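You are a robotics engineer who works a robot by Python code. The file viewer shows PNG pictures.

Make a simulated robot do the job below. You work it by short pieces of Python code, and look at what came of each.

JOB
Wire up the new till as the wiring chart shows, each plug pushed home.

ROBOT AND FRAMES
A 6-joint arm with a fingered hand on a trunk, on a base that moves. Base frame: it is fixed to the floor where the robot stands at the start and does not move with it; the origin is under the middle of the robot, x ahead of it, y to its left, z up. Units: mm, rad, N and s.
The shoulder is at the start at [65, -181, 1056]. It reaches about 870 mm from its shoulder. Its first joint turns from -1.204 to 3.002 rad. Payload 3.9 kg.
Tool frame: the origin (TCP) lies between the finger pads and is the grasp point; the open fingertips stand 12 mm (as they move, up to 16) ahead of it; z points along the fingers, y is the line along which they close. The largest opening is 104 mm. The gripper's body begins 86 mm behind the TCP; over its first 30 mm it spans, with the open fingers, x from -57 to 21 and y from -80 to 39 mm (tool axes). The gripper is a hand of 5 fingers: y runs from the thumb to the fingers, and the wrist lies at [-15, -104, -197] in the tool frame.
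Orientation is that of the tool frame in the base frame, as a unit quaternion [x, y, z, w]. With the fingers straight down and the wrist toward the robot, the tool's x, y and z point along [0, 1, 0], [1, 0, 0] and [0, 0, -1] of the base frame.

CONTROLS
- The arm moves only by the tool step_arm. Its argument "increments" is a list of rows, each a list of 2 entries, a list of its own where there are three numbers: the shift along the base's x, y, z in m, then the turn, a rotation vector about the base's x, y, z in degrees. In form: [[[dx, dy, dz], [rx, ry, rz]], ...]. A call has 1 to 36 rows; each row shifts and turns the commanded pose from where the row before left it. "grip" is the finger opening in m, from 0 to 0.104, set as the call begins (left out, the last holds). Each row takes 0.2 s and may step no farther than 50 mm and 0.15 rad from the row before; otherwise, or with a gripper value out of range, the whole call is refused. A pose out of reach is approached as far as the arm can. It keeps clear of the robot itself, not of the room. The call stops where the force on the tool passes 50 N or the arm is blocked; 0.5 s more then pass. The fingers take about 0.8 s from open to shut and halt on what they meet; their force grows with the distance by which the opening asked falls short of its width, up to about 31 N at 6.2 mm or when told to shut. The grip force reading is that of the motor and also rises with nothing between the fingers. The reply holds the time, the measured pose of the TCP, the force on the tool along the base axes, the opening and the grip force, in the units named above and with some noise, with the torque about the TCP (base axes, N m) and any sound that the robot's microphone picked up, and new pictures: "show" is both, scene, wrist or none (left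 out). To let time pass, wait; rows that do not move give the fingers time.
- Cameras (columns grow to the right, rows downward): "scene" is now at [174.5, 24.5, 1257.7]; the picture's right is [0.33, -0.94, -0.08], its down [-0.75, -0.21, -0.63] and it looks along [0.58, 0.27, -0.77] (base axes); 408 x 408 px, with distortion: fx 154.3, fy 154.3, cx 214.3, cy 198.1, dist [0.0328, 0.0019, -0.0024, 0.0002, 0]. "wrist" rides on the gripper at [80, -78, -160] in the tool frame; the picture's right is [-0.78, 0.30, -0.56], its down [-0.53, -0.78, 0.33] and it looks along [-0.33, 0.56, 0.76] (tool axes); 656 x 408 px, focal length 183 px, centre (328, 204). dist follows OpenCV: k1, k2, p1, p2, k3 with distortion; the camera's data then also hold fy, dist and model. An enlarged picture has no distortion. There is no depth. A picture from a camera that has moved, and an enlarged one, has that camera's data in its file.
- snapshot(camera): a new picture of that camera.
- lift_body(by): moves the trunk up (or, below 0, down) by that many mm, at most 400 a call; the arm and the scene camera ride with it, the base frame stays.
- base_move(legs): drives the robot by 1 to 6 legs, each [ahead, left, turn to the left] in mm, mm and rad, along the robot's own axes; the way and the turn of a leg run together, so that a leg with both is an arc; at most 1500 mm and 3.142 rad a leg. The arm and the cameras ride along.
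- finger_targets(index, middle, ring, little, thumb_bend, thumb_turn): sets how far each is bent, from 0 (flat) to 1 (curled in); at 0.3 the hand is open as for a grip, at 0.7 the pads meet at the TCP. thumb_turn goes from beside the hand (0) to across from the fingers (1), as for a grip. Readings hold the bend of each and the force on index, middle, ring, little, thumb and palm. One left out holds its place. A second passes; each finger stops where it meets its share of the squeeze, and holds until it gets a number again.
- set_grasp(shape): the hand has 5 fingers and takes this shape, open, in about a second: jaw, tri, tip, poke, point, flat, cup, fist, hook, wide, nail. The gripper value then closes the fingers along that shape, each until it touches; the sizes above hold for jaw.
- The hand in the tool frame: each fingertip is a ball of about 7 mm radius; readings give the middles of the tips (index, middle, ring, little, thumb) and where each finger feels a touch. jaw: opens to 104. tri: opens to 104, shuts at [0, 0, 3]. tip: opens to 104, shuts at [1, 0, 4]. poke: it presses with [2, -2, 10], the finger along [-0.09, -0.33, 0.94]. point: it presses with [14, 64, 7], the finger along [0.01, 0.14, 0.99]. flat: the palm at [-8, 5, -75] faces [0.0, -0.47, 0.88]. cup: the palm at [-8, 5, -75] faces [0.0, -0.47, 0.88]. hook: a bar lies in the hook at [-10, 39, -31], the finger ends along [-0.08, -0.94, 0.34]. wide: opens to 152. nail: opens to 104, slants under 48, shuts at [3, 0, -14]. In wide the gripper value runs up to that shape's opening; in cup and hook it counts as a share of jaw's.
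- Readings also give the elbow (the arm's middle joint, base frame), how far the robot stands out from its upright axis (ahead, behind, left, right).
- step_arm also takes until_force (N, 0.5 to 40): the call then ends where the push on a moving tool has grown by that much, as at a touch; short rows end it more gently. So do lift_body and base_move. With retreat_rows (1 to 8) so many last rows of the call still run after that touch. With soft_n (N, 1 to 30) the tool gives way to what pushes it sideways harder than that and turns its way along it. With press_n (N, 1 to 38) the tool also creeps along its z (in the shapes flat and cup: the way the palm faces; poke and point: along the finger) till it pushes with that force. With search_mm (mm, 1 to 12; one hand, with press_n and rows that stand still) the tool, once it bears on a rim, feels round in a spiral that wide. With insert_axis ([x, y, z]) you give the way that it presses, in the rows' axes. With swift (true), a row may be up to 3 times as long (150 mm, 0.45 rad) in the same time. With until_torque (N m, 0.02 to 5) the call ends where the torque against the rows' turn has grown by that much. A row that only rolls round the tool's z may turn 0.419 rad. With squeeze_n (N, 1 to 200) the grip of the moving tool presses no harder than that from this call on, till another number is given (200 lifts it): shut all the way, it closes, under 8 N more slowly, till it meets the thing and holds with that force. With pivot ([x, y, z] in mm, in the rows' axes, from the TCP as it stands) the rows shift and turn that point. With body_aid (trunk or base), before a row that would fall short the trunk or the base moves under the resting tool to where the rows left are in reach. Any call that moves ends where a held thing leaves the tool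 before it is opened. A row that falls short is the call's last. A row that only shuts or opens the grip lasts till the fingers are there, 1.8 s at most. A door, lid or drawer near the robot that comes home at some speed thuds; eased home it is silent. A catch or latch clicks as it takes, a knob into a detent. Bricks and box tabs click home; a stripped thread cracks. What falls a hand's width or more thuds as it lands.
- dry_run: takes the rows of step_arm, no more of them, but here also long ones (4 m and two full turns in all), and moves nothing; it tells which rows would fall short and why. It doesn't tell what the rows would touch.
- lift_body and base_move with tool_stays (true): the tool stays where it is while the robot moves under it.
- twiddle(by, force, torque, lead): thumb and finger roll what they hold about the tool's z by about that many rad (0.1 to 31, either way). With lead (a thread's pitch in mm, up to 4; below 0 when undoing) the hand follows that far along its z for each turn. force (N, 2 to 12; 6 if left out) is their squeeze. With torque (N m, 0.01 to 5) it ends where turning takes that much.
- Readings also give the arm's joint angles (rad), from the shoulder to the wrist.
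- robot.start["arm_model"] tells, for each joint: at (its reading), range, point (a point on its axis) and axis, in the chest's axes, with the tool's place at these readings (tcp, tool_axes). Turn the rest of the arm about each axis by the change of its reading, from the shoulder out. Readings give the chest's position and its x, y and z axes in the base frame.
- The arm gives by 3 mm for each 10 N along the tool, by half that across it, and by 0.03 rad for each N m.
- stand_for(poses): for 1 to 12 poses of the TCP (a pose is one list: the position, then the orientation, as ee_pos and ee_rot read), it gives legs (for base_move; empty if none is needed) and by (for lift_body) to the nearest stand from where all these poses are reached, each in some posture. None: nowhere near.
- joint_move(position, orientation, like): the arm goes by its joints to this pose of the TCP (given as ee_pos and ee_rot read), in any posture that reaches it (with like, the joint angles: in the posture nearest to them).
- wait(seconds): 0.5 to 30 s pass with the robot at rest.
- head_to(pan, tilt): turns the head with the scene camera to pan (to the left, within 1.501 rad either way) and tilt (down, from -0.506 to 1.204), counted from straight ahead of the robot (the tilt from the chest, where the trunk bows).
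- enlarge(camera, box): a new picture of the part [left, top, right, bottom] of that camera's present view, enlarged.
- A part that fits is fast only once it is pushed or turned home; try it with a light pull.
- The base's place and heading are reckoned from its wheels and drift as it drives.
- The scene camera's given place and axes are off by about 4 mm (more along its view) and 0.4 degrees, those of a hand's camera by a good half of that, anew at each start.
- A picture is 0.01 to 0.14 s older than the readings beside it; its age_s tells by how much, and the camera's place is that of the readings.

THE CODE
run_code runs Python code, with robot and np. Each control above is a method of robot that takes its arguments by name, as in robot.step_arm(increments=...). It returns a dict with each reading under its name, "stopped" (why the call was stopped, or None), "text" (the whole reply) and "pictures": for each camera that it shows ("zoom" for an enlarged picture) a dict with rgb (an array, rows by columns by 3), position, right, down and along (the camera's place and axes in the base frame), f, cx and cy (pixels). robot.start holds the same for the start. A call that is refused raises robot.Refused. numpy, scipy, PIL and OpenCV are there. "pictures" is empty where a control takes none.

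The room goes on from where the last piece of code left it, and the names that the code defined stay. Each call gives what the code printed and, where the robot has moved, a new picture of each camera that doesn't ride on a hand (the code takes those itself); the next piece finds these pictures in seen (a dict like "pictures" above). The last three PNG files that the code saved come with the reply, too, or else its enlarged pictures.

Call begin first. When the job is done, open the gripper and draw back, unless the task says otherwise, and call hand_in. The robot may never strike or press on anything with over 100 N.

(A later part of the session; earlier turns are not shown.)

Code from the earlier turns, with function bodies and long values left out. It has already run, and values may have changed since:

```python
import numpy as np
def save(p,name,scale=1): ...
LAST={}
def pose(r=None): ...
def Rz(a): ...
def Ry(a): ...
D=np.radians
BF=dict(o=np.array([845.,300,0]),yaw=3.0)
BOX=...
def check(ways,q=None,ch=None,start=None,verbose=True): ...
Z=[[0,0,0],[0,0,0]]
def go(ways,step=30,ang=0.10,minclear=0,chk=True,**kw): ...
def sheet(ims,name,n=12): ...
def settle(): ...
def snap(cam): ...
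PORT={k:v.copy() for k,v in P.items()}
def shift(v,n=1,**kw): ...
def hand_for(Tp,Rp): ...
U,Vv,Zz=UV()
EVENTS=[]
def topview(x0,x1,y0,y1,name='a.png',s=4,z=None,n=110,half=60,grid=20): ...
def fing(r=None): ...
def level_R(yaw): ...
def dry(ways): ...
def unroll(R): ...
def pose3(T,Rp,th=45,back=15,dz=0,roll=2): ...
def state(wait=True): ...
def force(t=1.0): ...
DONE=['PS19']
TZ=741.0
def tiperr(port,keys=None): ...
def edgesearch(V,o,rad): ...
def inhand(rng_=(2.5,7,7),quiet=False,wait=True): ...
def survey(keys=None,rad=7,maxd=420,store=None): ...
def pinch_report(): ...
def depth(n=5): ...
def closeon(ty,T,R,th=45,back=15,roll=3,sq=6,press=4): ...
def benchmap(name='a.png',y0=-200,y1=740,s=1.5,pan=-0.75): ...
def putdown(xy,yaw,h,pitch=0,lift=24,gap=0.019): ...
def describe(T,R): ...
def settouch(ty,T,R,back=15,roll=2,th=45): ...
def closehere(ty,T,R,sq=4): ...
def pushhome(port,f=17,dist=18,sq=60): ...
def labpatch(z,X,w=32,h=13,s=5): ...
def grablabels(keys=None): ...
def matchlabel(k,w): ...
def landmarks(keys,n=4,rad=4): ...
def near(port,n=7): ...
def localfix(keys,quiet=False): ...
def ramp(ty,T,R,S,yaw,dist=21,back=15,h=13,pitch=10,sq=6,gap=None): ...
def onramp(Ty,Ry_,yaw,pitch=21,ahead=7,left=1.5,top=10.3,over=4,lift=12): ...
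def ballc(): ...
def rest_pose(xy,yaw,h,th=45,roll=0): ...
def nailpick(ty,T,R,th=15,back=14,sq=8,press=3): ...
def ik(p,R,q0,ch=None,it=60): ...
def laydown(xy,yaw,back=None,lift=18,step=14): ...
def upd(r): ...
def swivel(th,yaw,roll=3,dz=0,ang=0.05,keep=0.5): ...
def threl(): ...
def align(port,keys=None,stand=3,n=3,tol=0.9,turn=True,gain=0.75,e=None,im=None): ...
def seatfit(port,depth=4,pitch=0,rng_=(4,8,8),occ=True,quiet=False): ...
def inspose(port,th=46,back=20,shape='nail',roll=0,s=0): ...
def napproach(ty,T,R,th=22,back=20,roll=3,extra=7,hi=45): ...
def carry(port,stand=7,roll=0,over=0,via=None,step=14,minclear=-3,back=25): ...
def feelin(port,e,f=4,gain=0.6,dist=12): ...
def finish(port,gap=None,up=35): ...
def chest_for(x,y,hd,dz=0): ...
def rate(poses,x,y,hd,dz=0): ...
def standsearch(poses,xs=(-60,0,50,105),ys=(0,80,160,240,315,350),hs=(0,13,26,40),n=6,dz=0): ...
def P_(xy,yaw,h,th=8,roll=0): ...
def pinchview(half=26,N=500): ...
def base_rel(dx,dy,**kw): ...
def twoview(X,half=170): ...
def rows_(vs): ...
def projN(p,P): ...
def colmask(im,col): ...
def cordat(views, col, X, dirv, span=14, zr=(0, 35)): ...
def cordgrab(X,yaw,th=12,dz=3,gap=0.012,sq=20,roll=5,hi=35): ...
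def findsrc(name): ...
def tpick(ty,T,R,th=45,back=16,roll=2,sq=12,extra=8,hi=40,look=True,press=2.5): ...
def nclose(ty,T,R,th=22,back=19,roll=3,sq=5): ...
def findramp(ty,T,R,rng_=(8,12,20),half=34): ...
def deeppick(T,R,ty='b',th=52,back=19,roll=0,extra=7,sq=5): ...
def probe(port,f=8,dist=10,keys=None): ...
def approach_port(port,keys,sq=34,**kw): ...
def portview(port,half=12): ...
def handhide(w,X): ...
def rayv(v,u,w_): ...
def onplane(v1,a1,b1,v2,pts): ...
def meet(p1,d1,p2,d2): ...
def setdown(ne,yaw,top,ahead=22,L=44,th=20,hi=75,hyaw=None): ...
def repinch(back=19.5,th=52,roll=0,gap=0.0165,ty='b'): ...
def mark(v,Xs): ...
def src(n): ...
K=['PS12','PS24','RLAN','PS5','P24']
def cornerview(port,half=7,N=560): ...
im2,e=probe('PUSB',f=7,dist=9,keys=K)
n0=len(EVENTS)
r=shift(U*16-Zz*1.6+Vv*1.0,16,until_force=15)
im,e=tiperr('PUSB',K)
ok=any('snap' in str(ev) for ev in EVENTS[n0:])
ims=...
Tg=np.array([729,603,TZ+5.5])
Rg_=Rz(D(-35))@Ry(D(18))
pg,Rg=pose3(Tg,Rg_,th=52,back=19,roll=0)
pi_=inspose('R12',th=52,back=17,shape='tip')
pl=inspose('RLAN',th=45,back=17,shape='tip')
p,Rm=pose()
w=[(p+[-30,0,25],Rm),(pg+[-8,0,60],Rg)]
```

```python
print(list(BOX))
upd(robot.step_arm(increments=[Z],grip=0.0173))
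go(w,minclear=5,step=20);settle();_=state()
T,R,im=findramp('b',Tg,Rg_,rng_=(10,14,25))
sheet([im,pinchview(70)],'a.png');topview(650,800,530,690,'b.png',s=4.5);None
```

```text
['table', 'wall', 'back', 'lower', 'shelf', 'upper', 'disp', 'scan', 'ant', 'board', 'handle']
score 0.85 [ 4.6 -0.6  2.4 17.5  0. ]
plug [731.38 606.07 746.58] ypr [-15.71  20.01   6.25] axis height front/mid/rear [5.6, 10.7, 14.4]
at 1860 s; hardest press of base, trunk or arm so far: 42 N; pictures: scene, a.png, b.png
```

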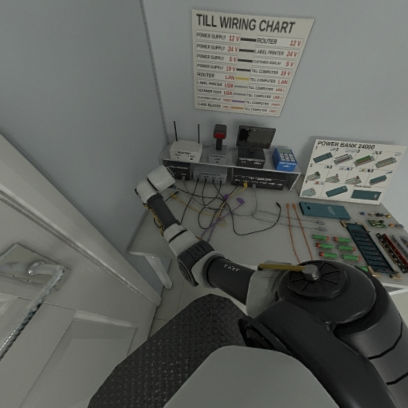

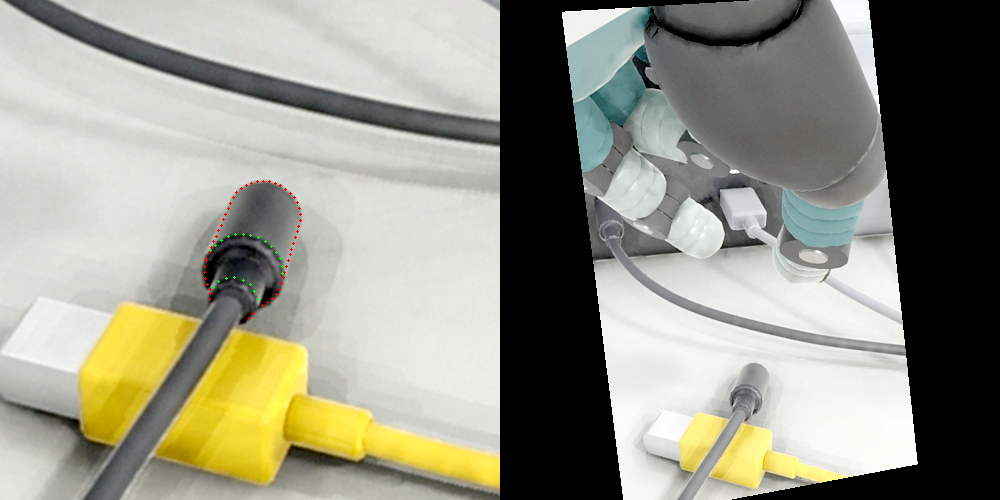

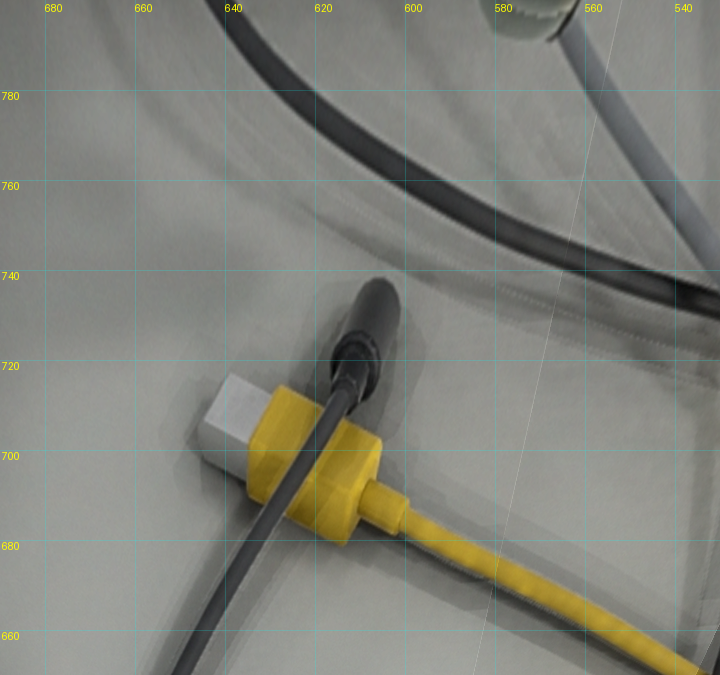

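```python
R=unroll(R)
ims,d=deeppick(T,R,'b',th=52,back=18,roll=0)
shift([0,0,4],1,hold=1);upd(robot.step_arm(increments=[Z]*2,grip=0.0,squeeze_n=20));fing();d=depth(3);im1,V=inhand(rng_=(3,6,8));print(threl())
sheet(ims+[im1],'a.png')
```

```text
score 0.88 plug [729.95 605.38 746.38] ypr [-15.96  19.74  -0.12] axis height front/mid/rear [5.4, 10.4, 14.1]
before descent [-19.77  -1.1    2.5 ]
balls [8.0, 9.8] axis h 11.5
t 1867.8 gap 5.4 gf 4.6 ff [4.8, 0.1, 0.0, 0.0, 4.8, 0.1] tips [[0.5, 10.5, 3.9], [0.3, -10.4, 3.1]] touch [0.1, 6.2, 4.2] [0.8, -4.2, 3.4]
touch [[0.0, 5.6, 4.0], [1.2, -5.0, 3.4]] depth [-0.78  1.51] mean 0.37 gf 5.0
in hand: score 0.86 pinch [-16.65   0.56  -1.94] ypr [-17.4   18.86  -0.83] moved [ 0.9 -0.4 -1.1 -1.5  0. ]
threl 50.96822024475463
t 1870.7 gap 4.9 gf 19.3 ff [18.8, 0.0, 0.0, 0.0, 18.7, 0.0] tips [[0.4, 9.8, 4.3], [-0.9, -11.0, 3.3]] touch [0.7, 5.9, 4.3] [1.1, -4.9, 2.4]
touch [[1.1, 5.9, 3.8], [1.1, -4.7, 2.9]] depth [-0.04  1.12] mean 0.54 gf 19.9
in hand: score 0.83 pinch [-15.12  -0.17  -1.77] ypr [-16.9   19.23  -0.86] moved [-0.4 -0.1  0.6  0.7  0. ]
51.37299024543395
at 1873 s; hardest press of base, trunk or arm so far: 42 N; pictures: scene, a.png
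```

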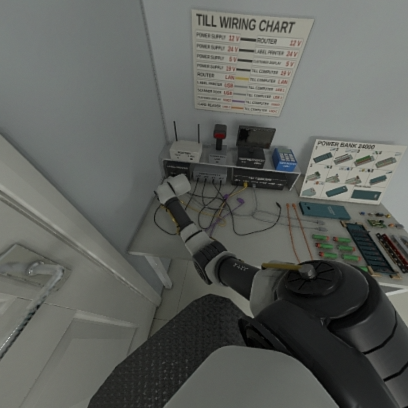

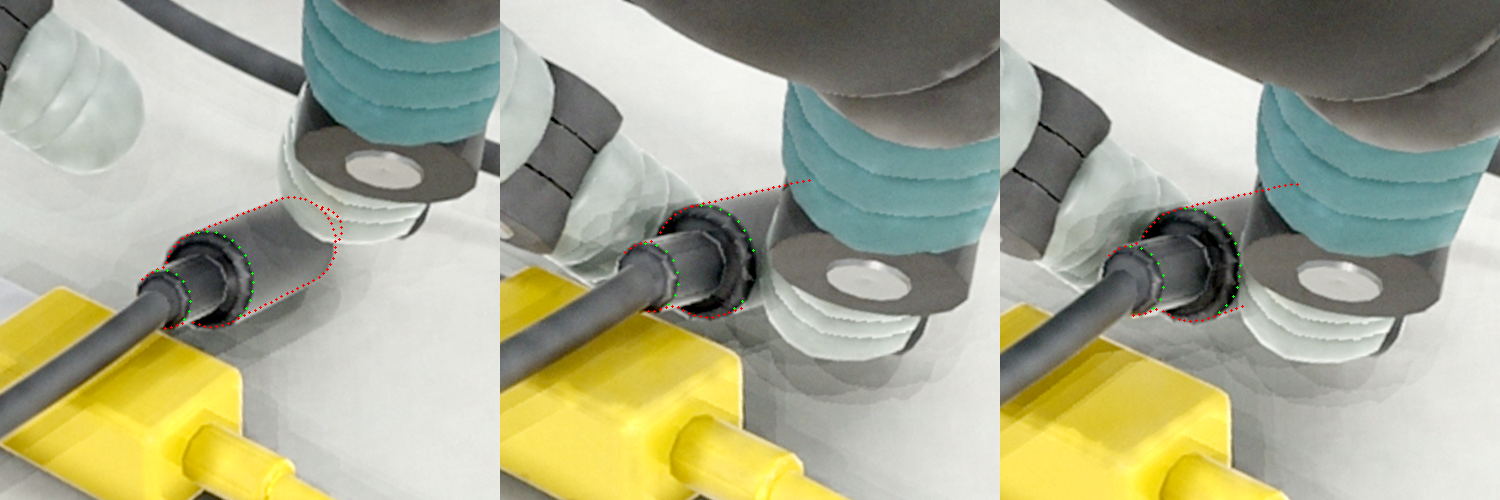

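```python
shift([0,0,20],3);fing()
Rp=level_R(BF['yaw']);p0,R0=pose()
pn,Rn=hand_for(PORT['R12']-U*(9.2+38),Rp)
w=[(p0+[5,0,50],R0),(pn-U*20,Rn),(pn,Rn)]
pe,_R=hand_for(PORT['R12'],Rp)
print(dry(w+[(pe,Rn)]).split('\n')[0]);print(check(w+[(pe,Rn)]))
go(w,step=14,ang=0.09,minclear=4);settle();fing();d=depth(2)
im1,V=inhand(rng_=(3,6,8));print(threl())
ob=[];ims,o=survey(keys=['R12','RLAN','SUSB'],store=ob,maxd=480,rad=9);print(o)
sheet([im1,portview('R12',30)],'a.png');sheet(ims,'b.png');save(snap('wrist'),'c.png',1.5)
```

```text
t 1873.6 gap 5.0 gf 20.2 ff [18.7, 0.1, 0.1, 0.1, 18.7, 0.0] tips [[0.4, 9.8, 4.3], [-0.9, -11.0, 3.3]] touch [0.3, 6.2, 3.7] [0.6, -4.7, 3.2]
every row is in reach
check: clear (19.3, 'hand12', 'upper') margin 0.41 q6 0.94 q [ 0.88  0.17  0.    1.2   0.26 -0.94 -1.25]
((19.3, 'hand12', 'upper'), np.float64(0.4072484328874912), array([ 0.88,  0.17,  0.  ,  1.2 ,  0.26, -0.94, -1.25]))
t 1876.9 gap 4.9 gf 20.0 ff [18.7, 0.0, 0.1, 0.1, 18.7, 0.1] tips [[0.4, 9.8, 4.3], [0.4, -10.1, 3.2]] touch [0.8, 6.5, 3.4] [1.0, -4.7, 2.7]
touch [[1.2, 5.9, 4.4], [1.1, -5.0, 3.1]] depth [0.37 1.28] mean 0.82 gf 19.9
in hand: score 0.76 pinch [-16.01   0.45  -1.86] ypr [ 1.77  0.03 -0.25] moved [ 0.2  0.3  0.4 -0.3  0. ]
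51.401212824473134
{'RLAN': array([ 0.  , -1.08,  0.38])}
at 1878 s; hardest press of base, trunk or arm so far: 42 N; pictures: scene, a.png, b.png, c.png
```

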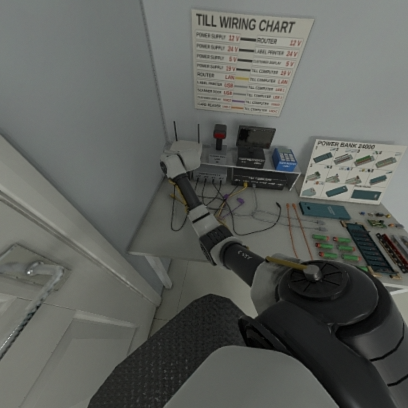

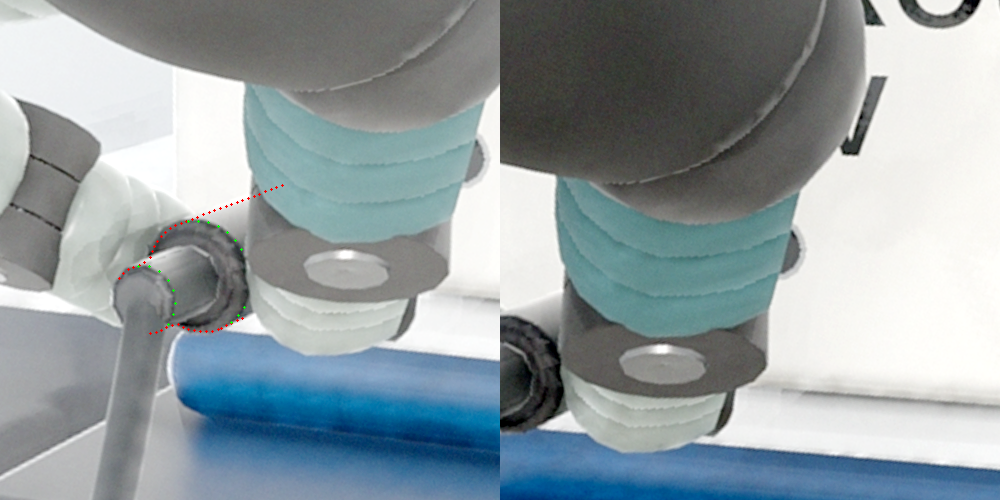

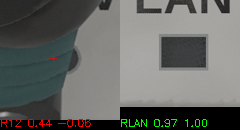

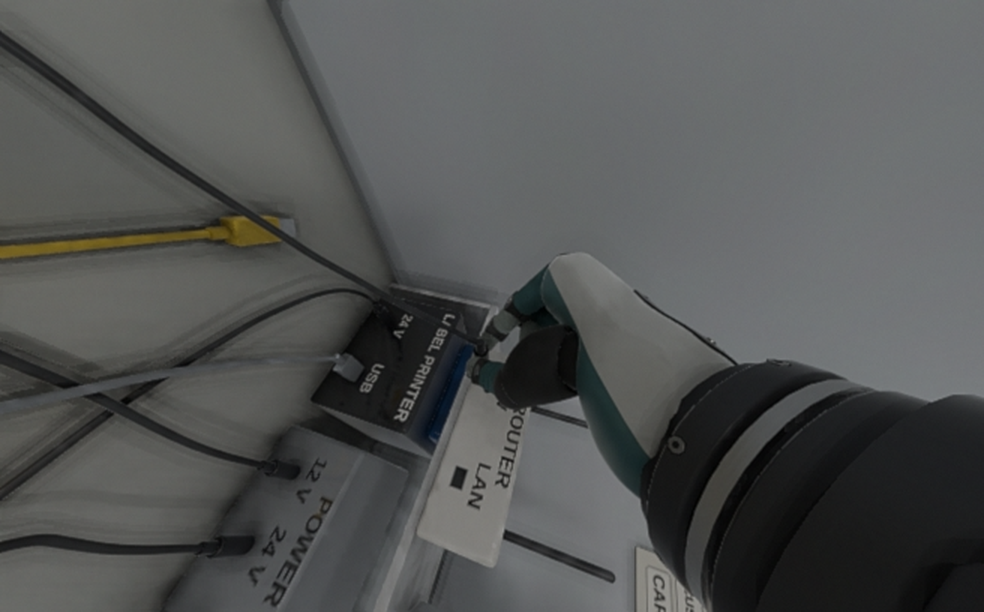

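```python
shift(-U*14-Zz*3,2,hold=1);settle();_=state()
ob=[];ims,o=survey(keys=['R12','RLAN','SUSB'],store=ob,maxd=480,rad=9);print(o)
K=['RLAN','PS12','PUSB','SUSB']
sheet(ims,'b.png')
if 'R12' in o and np.linalg.norm(o['R12']-o['RLAN'])<1.2:
    carry('R12',stand=7,step=10,minclear=4)
    upd(robot.step_arm(increments=[Z]*2,grip=0.0,squeeze_n=34))
    im1,e=tiperr('R12',['RLAN']);print('threl',threl())
    im2,e=align('R12',keys=['RLAN'],e=e,im=im1);fing()
    sheet([im2,portview('R12',30)],'a.png')
```

```text
{'RLAN': array([ 0.  , -0.83, -0.31])}
at 1880 s; hardest press of base, trunk or arm so far: 42 N; pictures: scene, b.png
```

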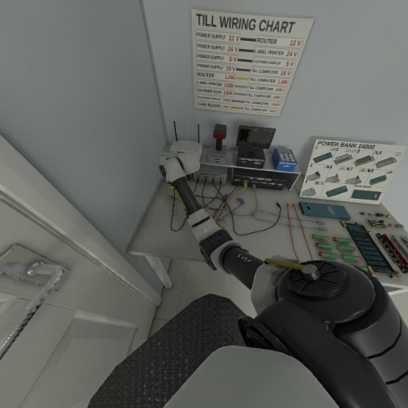

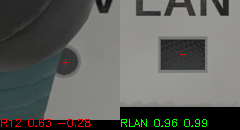

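```python
shift(Vv*9,2,hold=1);settle();_=state()
ob=[];ims,o=survey(keys=['R12','RLAN','SUSB'],store=ob,maxd=480,rad=9);print(o)
sheet(ims,'b.png')
if 'R12' in o and np.linalg.norm(o['R12']-o['RLAN'])<1.2:
    carry('R12',stand=7,step=10,minclear=4)
    upd(robot.step_arm(increments=[Z]*2,grip=0.0,squeeze_n=34))
    im1,e=tiperr('R12',['RLAN']);print('threl',threl())
    im2,e=align('R12',keys=['RLAN'],e=e,im=im1);fing()
    sheet([im2,portview('R12',30)],'a.png')
```

```text
{'R12': array([ 0.  , -0.88,  1.41]), 'RLAN': array([-0.  , -0.51,  1.3 ])}
t 1884.0 gap 4.9 gf 19.8 ff [19.0, 0.0, 0.1, 0.0, 19.0, 0.0] tips [[0.4, 9.8, 4.3], [0.4, -10.1, 3.2]] touch [0.3, 5.6, 3.4] [0.7, -5.3, 2.6]
in hand: score 0.79 pinch [-17.34   0.5   -1.96] ypr [ 3.47 -0.04 -0.19] moved [-0.3 -0.1  0.1  1.3  0. ]
  local ['RLAN'] [-0.01 -1.02  0.18] rms 0.02
  tip error [-7.01  1.39 -2.03]
threl 51.42100388684119
in hand: score 0.83 pinch [-17.64   0.36  -1.88] ypr [ 3.2  -0.1   0.07] moved [-0.   0.   0.3  0.3  0. ]
  local ['RLAN'] [-0.02  0.24 -0.48] rms 0.01
  tip error [-3.    0.36 -0.12]
t 1886.7 gap 4.2 gf 31.0 ff [28.7, 0.1, 0.1, 0.0, 28.8, 0.0] tips [[1.6, 9.7, 3.7], [0.5, -8.6, 2.5]] touch [0.8, 6.0, 3.0] [0.9, -4.3, 3.2]
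at 1887 s; hardest press of base, trunk or arm so far: 42 N; pictures: scene, b.png, a.png
```

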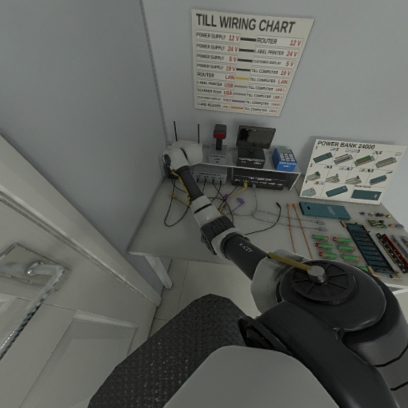

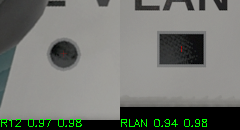

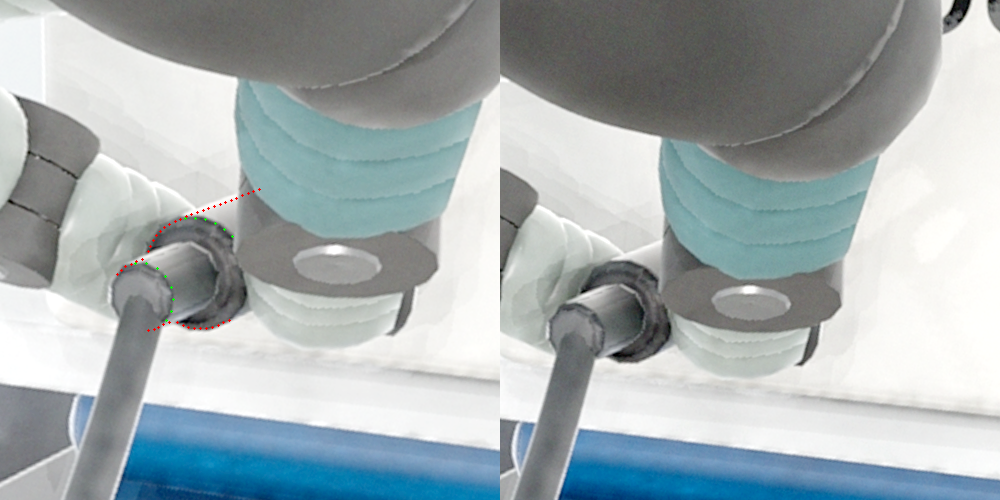

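```python
im1,e=feelin('R12',e,f=3.5,gain=0.6);fing()
ims=[im1]
if np.hypot(e[1],e[2])<1.6:
    im2,e=probe('R12',f=6.5,dist=8,keys=['RLAN']);ims.append(im2)
sheet(ims,'a.png')
```

```text
>> 1890.4 stopped in row 11: the force on the tool changed by as much as was asked; the commanded po {}
  moved [ 4.13 -1.    1.11] -> depth by hand 1.1 force [-1.73  0.5   0.32] base [-0.14 -0.21 -0.25]
in hand: score 0.79 pinch [-17.76   0.33  -1.63] ypr [ 2.01 -0.13  0.07] moved [-0.2  0.2  0.1 -0.9  0. ]
  local ['RLAN', 'PUSB*', 'P24*', 'PS12*'] [-0.88 -0.5   0.44] rms 0.54
  tip error [ 2.11 -0.46 -0.28]
t 1891.5 gap 4.2 gf 31.6 ff [28.9, 0.0, 0.1, 0.1, 29.1, 0.1] tips [[1.6, 9.7, 3.7], [0.5, -8.6, 2.5]] touch [0.6, 5.4, 3.5] [1.5, -5.7, 3.5]
  >> 1893.6 stopped in row 8: the force on the tool changed by as much as was asked; the commanded pos {}
moved [ 2.62 -0.65 -0.88] [-2.69  0.25 -0.05]
in hand: score 0.75 pinch [-17.3    0.01  -2.26] ypr [2.91 0.58 0.16] moved [-0.1 -0.2 -0.   1.2  0. ]
  local ['RLAN'] [-0.03 -1.   -0.28] rms 0.02
  tip error [ 3.5  -0.23 -0.41]
t 1894.7 gap 4.2 gf 30.3 ff [29.5, 0.0, 0.0, 0.1, 28.9, 0.0] tips [[1.6, 9.7, 3.7], [1.2, -9.3, 3.1]] touch [1.0, 5.6, 4.3] [0.7, -5.5, 3.6]
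at 1895 s; hardest press of base, trunk or arm so far: 42 N; pictures: scene, a.png
```

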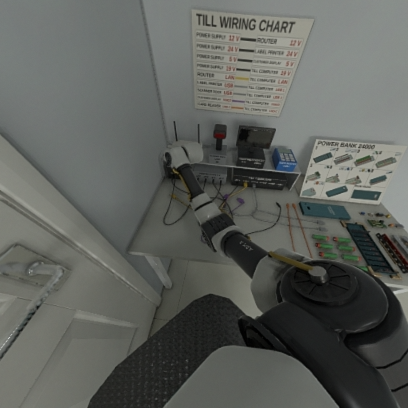

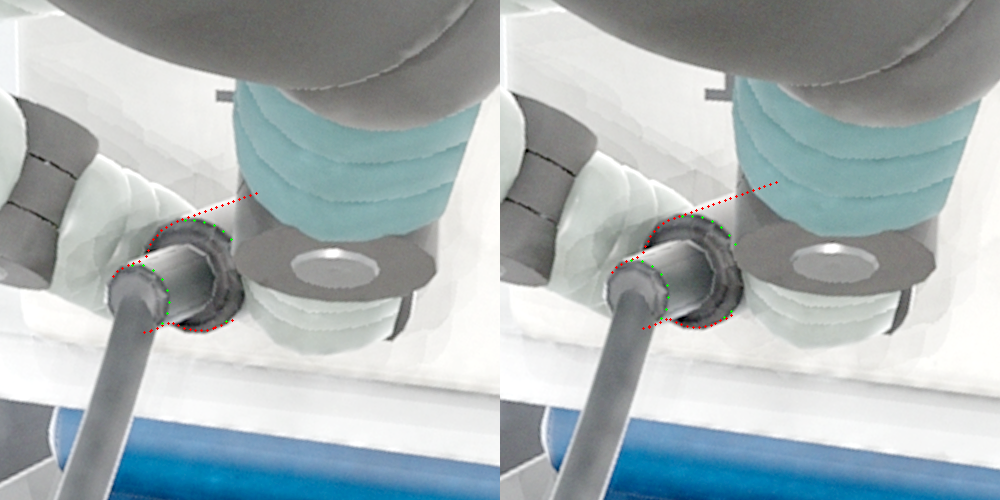

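```python
ok,im,e=pushhome('R12',f=17,dist=18,sq=60);print(ok)
ims=[im]
if ok: ims+=finish('R12')
sheet(ims,'a.png');print(DONE)
```

```text
t 1895.1 gap 4.2 gf 30.6 ff [29.5, 0.1, 0.1, 0.1, 29.0, 0.1] tips [[1.2, 9.5, 4.2], [1.2, -9.3, 3.1]] touch [0.9, 5.6, 3.6] [0.8, -5.2, 3.7]
  >> 1899.0 stopped in row 17: the force on the tool changed by as much as was asked; the commanded po {'heard': 'snap'}
F [-8.4, -1.6, 1.5]
t 1899.0 gap 4.3 gf 31.0 ff [29.9, 0.0, 0.0, 0.1, 31.4, 0.1] tips [[0.6, 9.2, 4.2], [2.1, -9.9, 2.5]] touch [1.1, 5.3, 3.9] [2.4, -4.4, 3.4]
in hand: score 0.70 pinch [-16.07  -0.31  -1.64] ypr [ 1.41 -0.31 -0.19] moved [-0.6  0.8  0.1 -0.4  0. ]
in hand: score 0.71 pinch [-15.51  -0.12  -1.71] ypr [ 1.7  -0.05 -0.13] moved [-0.  -0.   0.2  0.5  0. ]
  local ['RLAN', 'PUSB*', 'P24*', 'PS12*'] [-0.44  0.04 -0.68] rms 0.40
  tip error [ 7.87 -0.61 -0.34]
  force [-8.93 -0.99  0.29]
True
unloaded [-0.21  1.68 -0.16]
['PS19', 'PS24', 'P24', 'PS12', 'T19', 'TLAN', 'TU1', 'PS5', 'PUSB', 'R12']
at 1906 s; hardest press of base, trunk or arm so far: 42 N; pictures: scene, a.png
```

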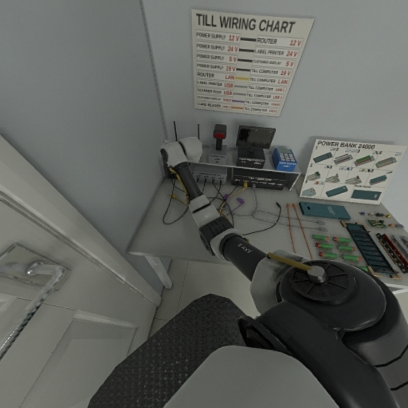

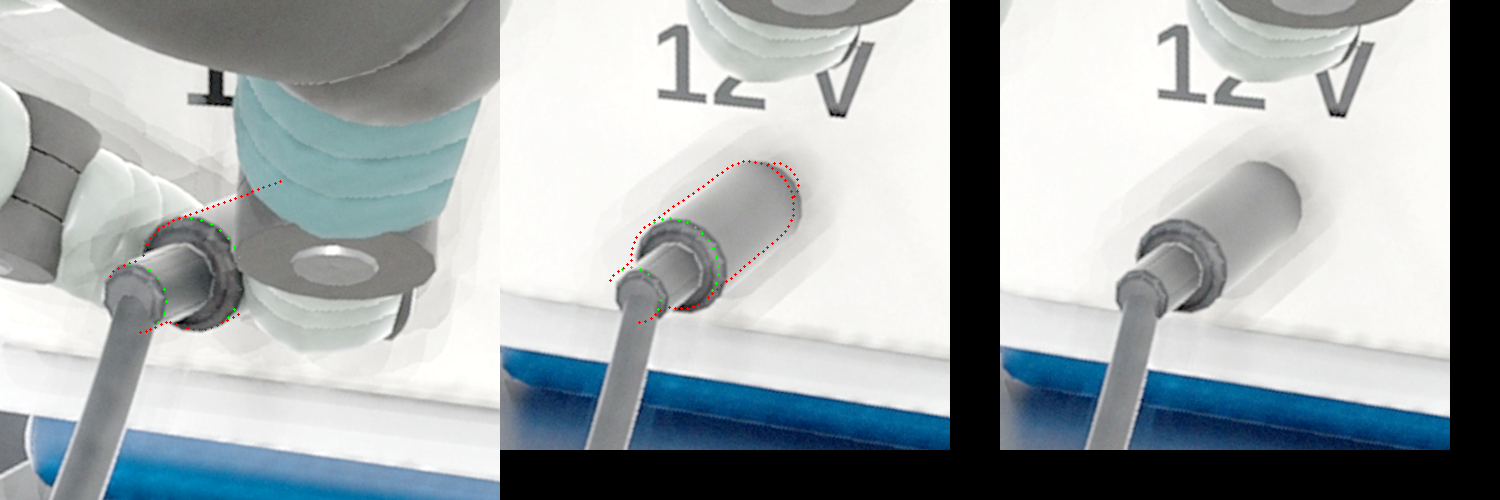

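```python
p,Rm=pose();w=[(p+[-40,-10,10],Rm),P_((690,560),20,170,th=35,roll=3)]
print(dry(w).split('\n')[0]);go(w,minclear=5,step=25);settle();_=state()
save(LAST['w'],'b.png',1.5);topview(480,860,380,720,'a.png',s=2.6,n=130,half=70);None
```

```text
every row is in reach
at 1909 s; hardest press of base, trunk or arm so far: 42 N; pictures: scene, b.png, a.png
```

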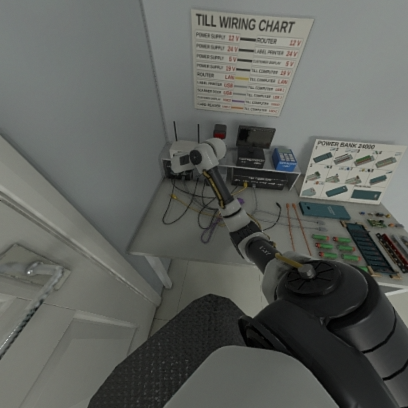

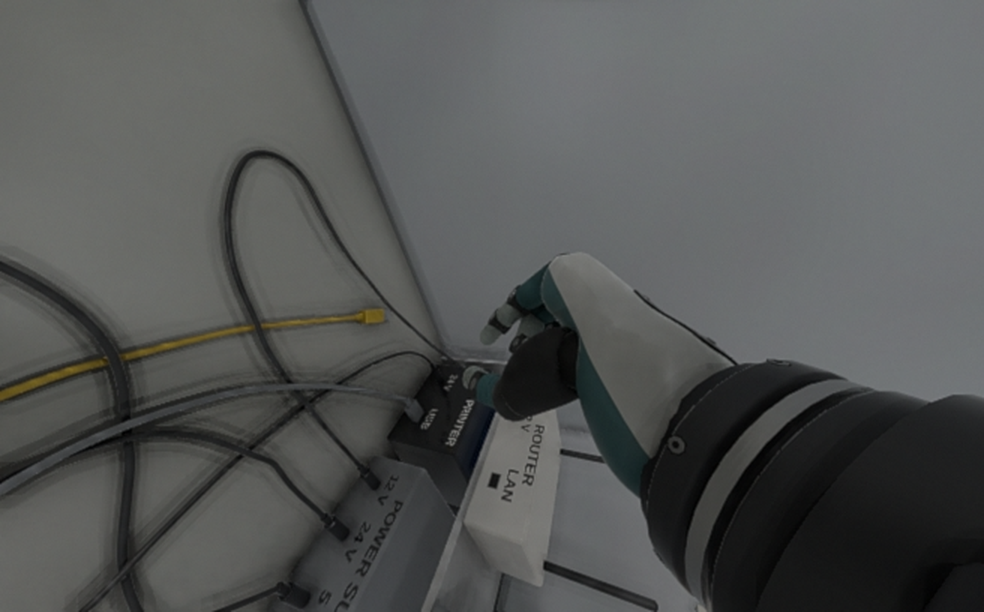

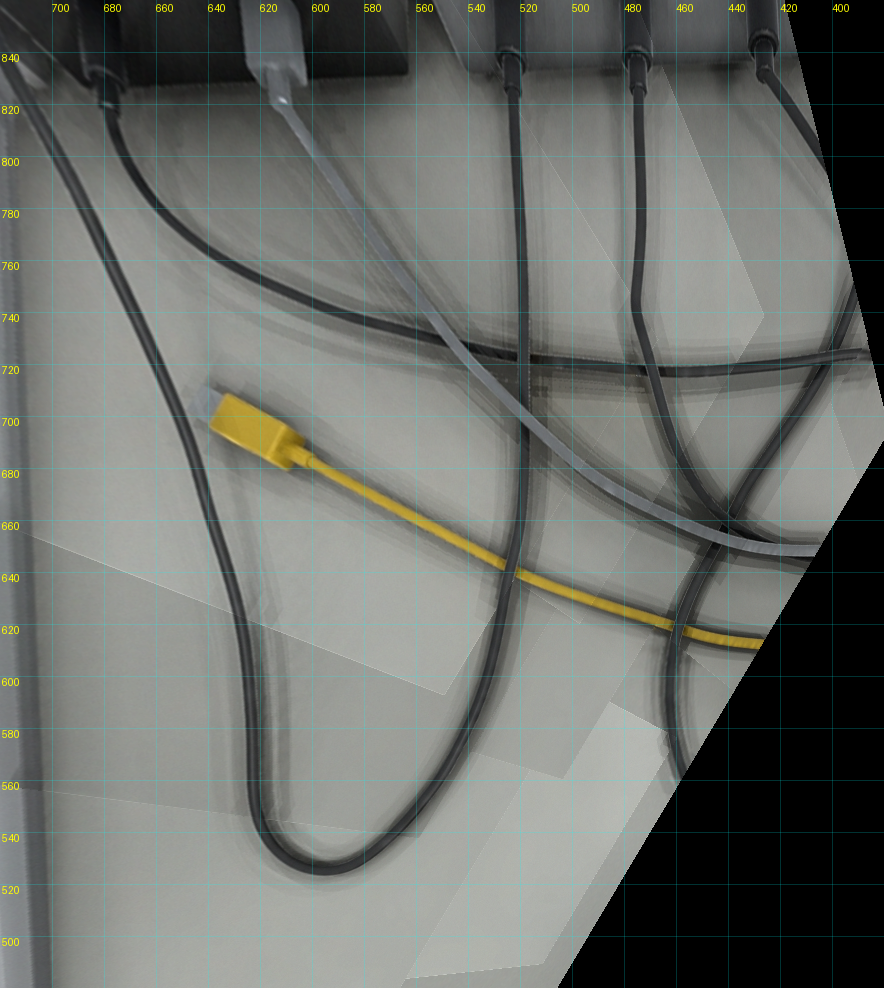

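```python
upd(robot.set_grasp(shape='nail'));upd(robot.step_arm(increments=[Z],grip=0.014))
w=[P_((670,575),45,70,th=22,roll=5)]
print(dry(w+[P_((672,579),45,7,th=22,roll=5)]).split('\n')[0]);print(check(w+[P_((672,579),45,7,th=22,roll=5)]))
go(w,minclear=5,step=20);settle();_=state()
topview(600,760,500,680,'a.png',s=4.5,z=TZ+3);save(LAST['w'],'b.png',1.5)
```

```text
every row is in reach
check: clear (0.6, 'hand8', 'table') margin 0.39 q6 1.47 q [ 0.85  0.3   0.    0.95  1.01 -1.5  -1.83]
((0.6, 'hand8', 'table'), np.float64(0.3916460612523365), array([ 0.85,  0.3 ,  0.  ,  0.95,  1.01, -1.5 , -1.83]))
at 1915 s; hardest press of base, trunk or arm so far: 42 N; pictures: scene, a.png, b.png
```

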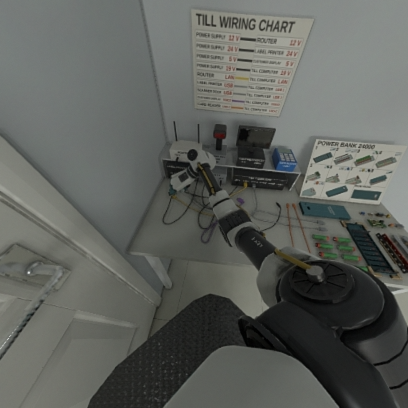

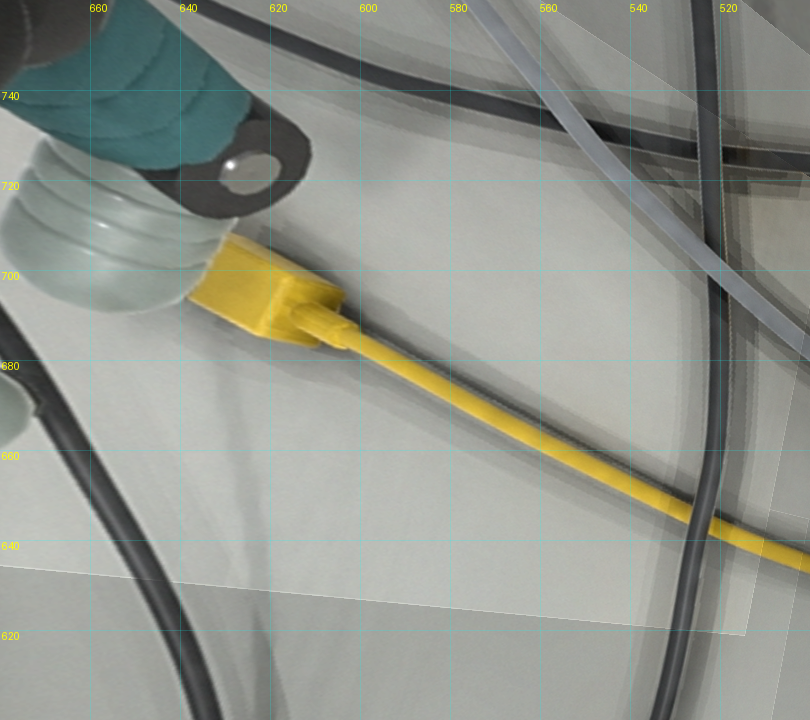

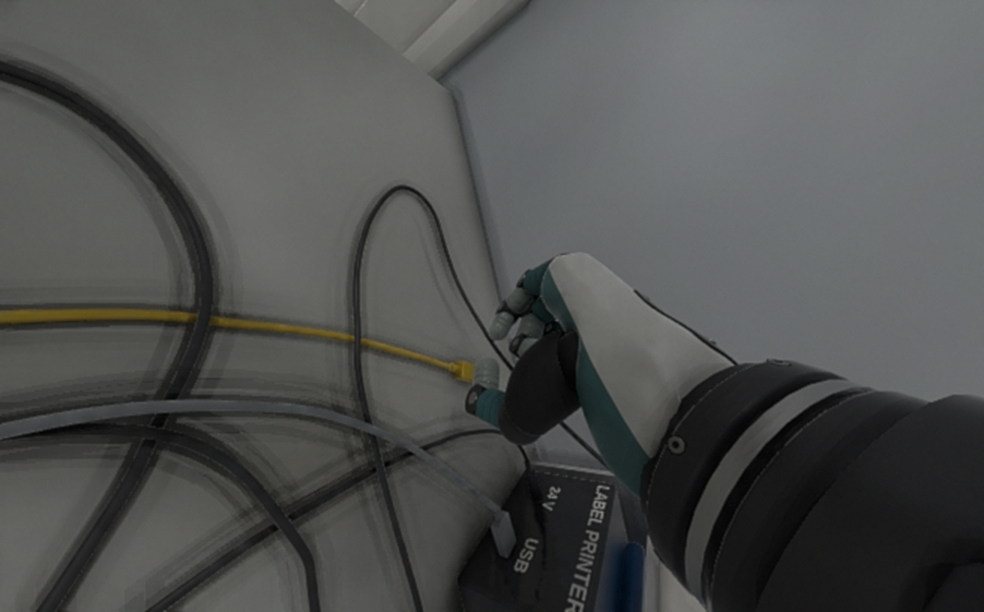

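```python
im=cordgrab(np.array([674,579.5,TZ+2.5]),52,th=22,dz=3,gap=0.014)
shift([-3,-6,14],2,hold=1);_=state();fing()
sheet([im,pinchview(45)],'a.png')
```

```text
>> 1920.4 stopped in row 7: the force on the tool changed by as much as was asked; the commanded pos {}
t 1925.6 gap 0.0 gf 8.6 ff [0.1, 0.0, 0.0, 0.0, 0.1, 0.0] tips [[4.2, 2.1, -12.7], [2.6, -11.3, -14.4]] touch None None
t 1926.9 gap 0.0 gf 8.8 ff [0.1, 0.1, 0.0, 0.0, 0.0, 0.1] tips [[4.2, 2.1, -12.7], [2.6, -11.3, -14.4]] touch None None
at 1927 s; hardest press of base, trunk or arm so far: 42 N; pictures: scene, a.png
```

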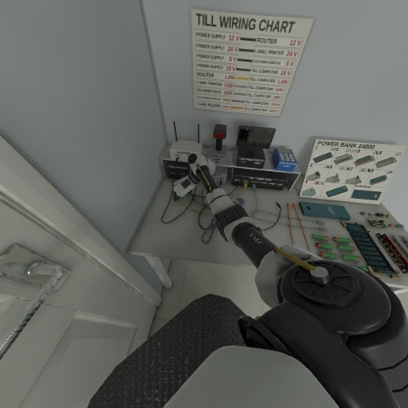

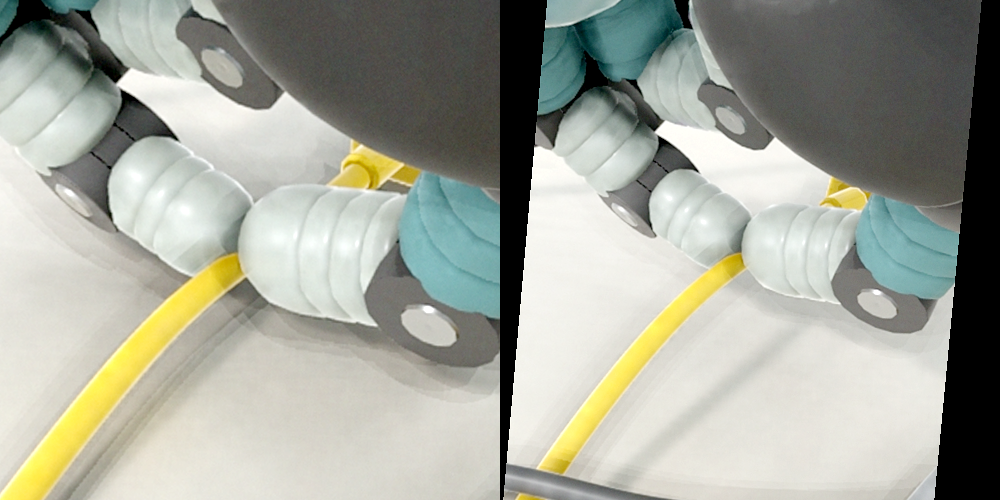

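```python
ways=[P_((655,550),45,30,th=22,roll=5),P_((660,540),25,85,th=24,roll=5),P_((720,540),12,140,th=26,roll=5),P_((765,545),8,175,th=28,roll=5)]
print(dry(ways).split('\n')[0]);print(check(ways))
go(ways,step=12,minclear=4,until_force=2.0);print(force(0.6));_=state();fing()
save(LAST['w'],'b.png',1.5);topview(480,860,300,700,'a.png',s=2.4,n=130,half=70);None
```

```text
every row is in reach
check: clear (21.7, 'hand8', 'table') margin 0.41 q6 1.37 q [ 0.84  0.42  0.    1.41  0.75 -1.37 -1.07]
((21.7, 'hand8', 'table'), np.float64(0.41000784993172723), array([ 0.84,  0.42,  0.  ,  1.41,  0.75, -1.37, -1.07]))
[-1.3  -0.42  0.  ]
t 1937.6 gap 0.0 gf 8.8 ff [0.1, 0.1, 0.0, 0.1, 0.0, 0.0] tips [[4.2, 2.1, -12.7], [2.6, -11.3, -14.4]] touch None None
at 1938 s; hardest press of base, trunk or arm so far: 42 N; pictures: scene, b.png, a.png
```

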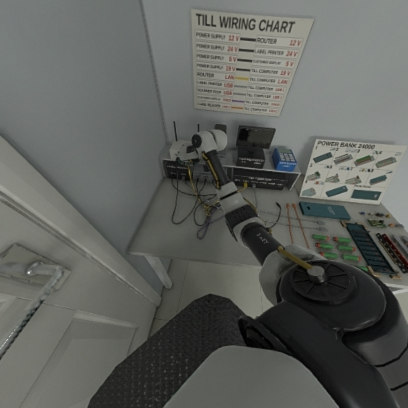

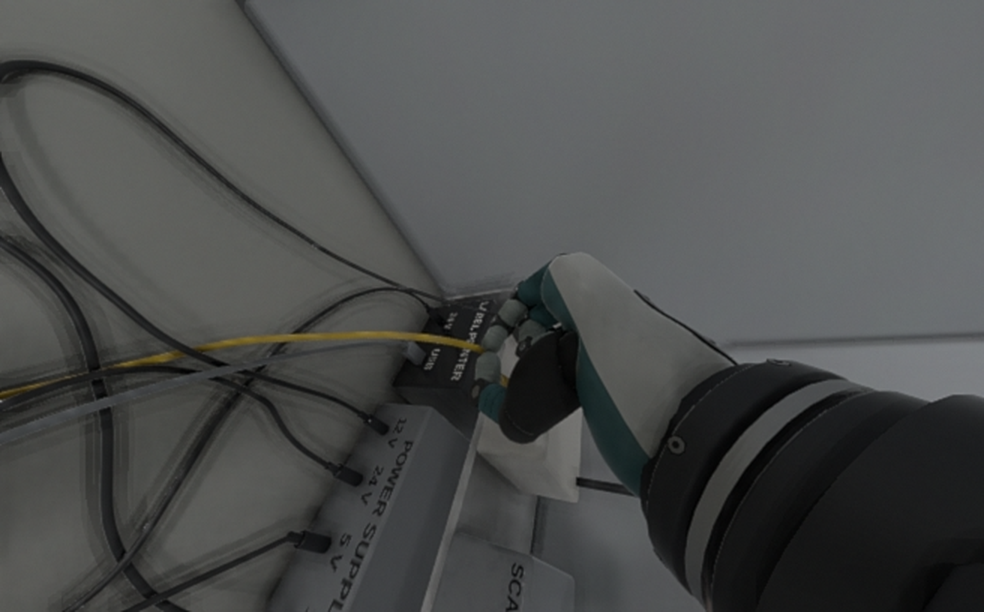

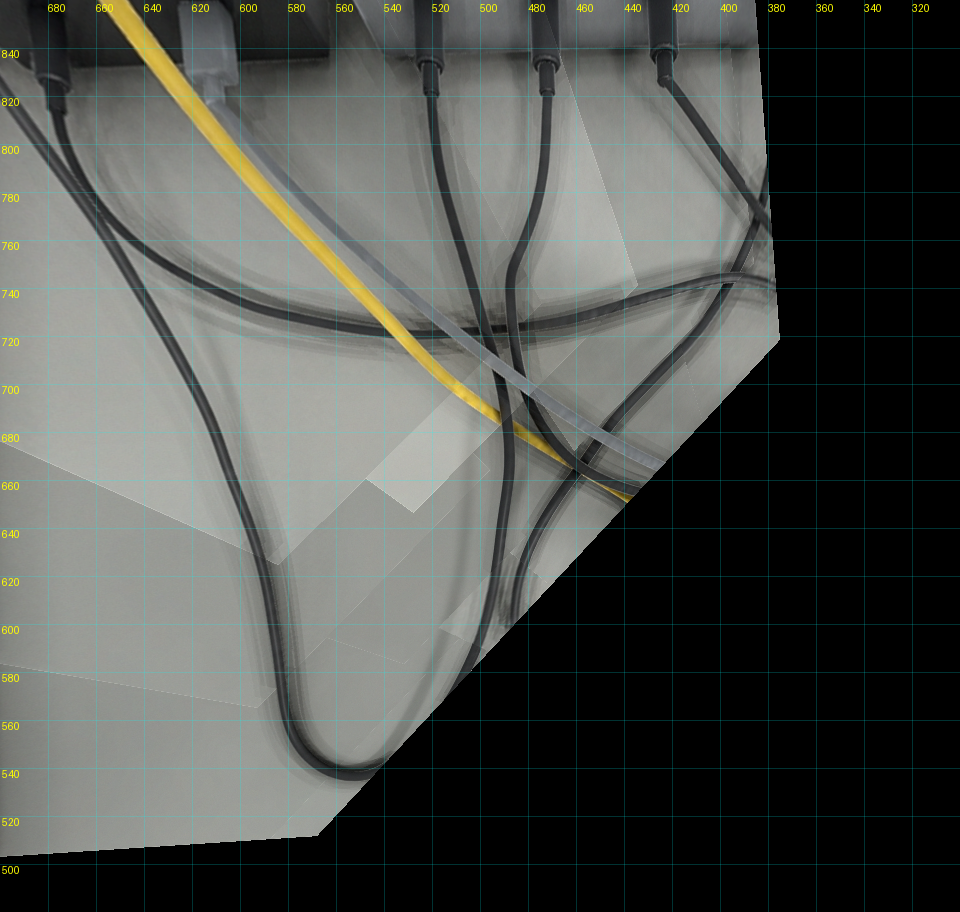

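```python
ways=[P_((765,545),8,190,th=28,roll=5),P_((690,545),10,150,th=26,roll=5),P_((620,540),10,100,th=24,roll=5)]
print(dry(ways).split('\n')[0]);print(check(ways))
go(ways,step=14,minclear=4,until_force=3.0);print(force(0.6));_=state();fing()
a=pinchview(70);save(LAST['w'],'b.png',1.5)
sheet([a],'a.png')
```

```text
every row is in reach
check: clear (57.2, 'hand12', 'upper') margin 0.58 q6 1.40 q [ 0.42  0.32  0.    1.9   0.66 -1.41 -0.89]
((57.2, 'hand12', 'upper'), np.float64(0.5785538064450599), array([ 0.42,  0.32,  0.  ,  1.9 ,  0.66, -1.41, -0.89]))
[ 0.09  0.1  -0.42]
t 1946.8 gap 0.0 gf 8.7 ff [0.0, 0.0, 0.1, 0.0, 0.1, 0.0] tips [[5.6, 2.3, -13.1], [2.6, -11.3, -14.4]] touch None None
at 1947 s; hardest press of base, trunk or arm so far: 42 N; pictures: scene, b.png, a.png
```

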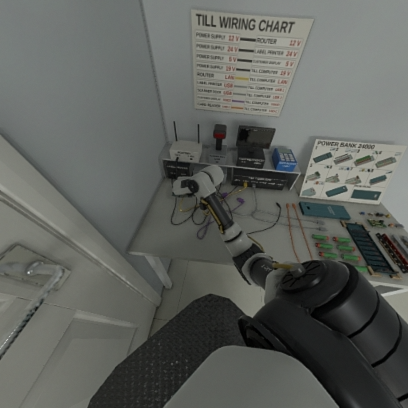

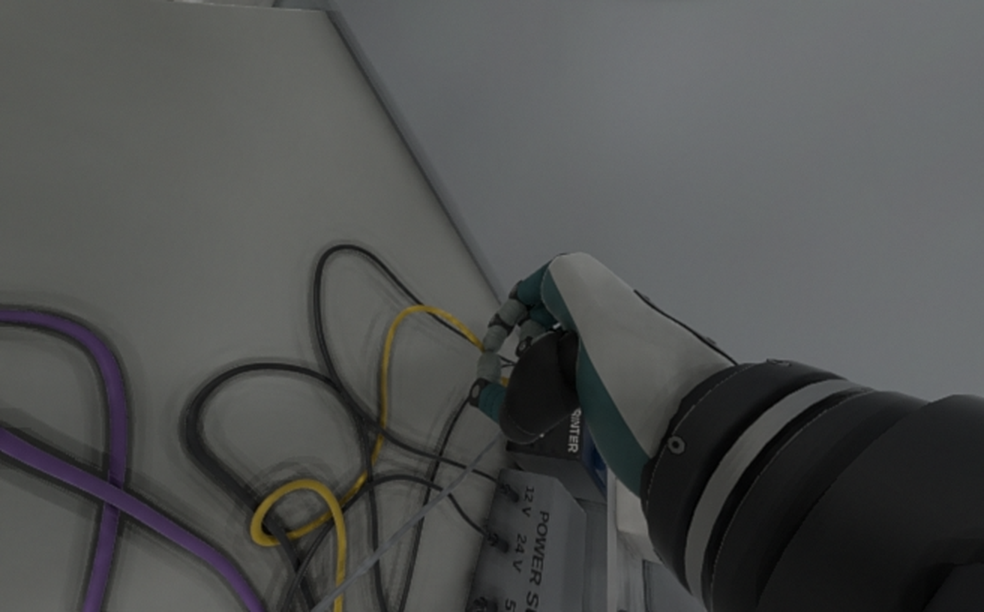

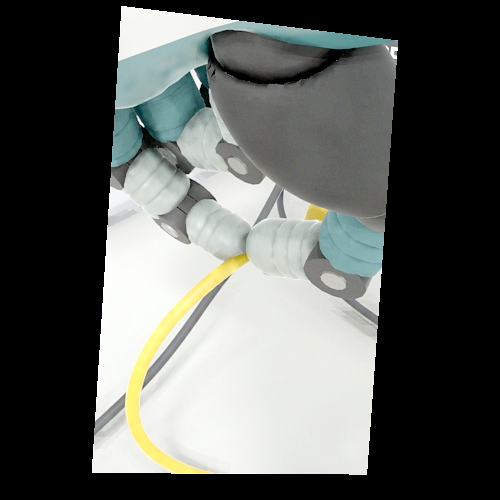

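```python
im=setdown((645,548),8,4,th=24,hi=80)
shift([-5,0,25],2,hold=1);upd(robot.set_grasp(shape='tip'));upd(robot.step_arm(increments=[Z],grip=0.023))
go(P_((650,548),8,75,th=45,roll=2),minclear=5,step=15);settle();_=state()
sheet([im,pinchview(70)],'a.png');topview(560,760,460,640,'b.png',s=4.5);None
```

```text
at 1962 s; hardest press of base, trunk or arm so far: 42 N; pictures: scene, a.png, b.png
```

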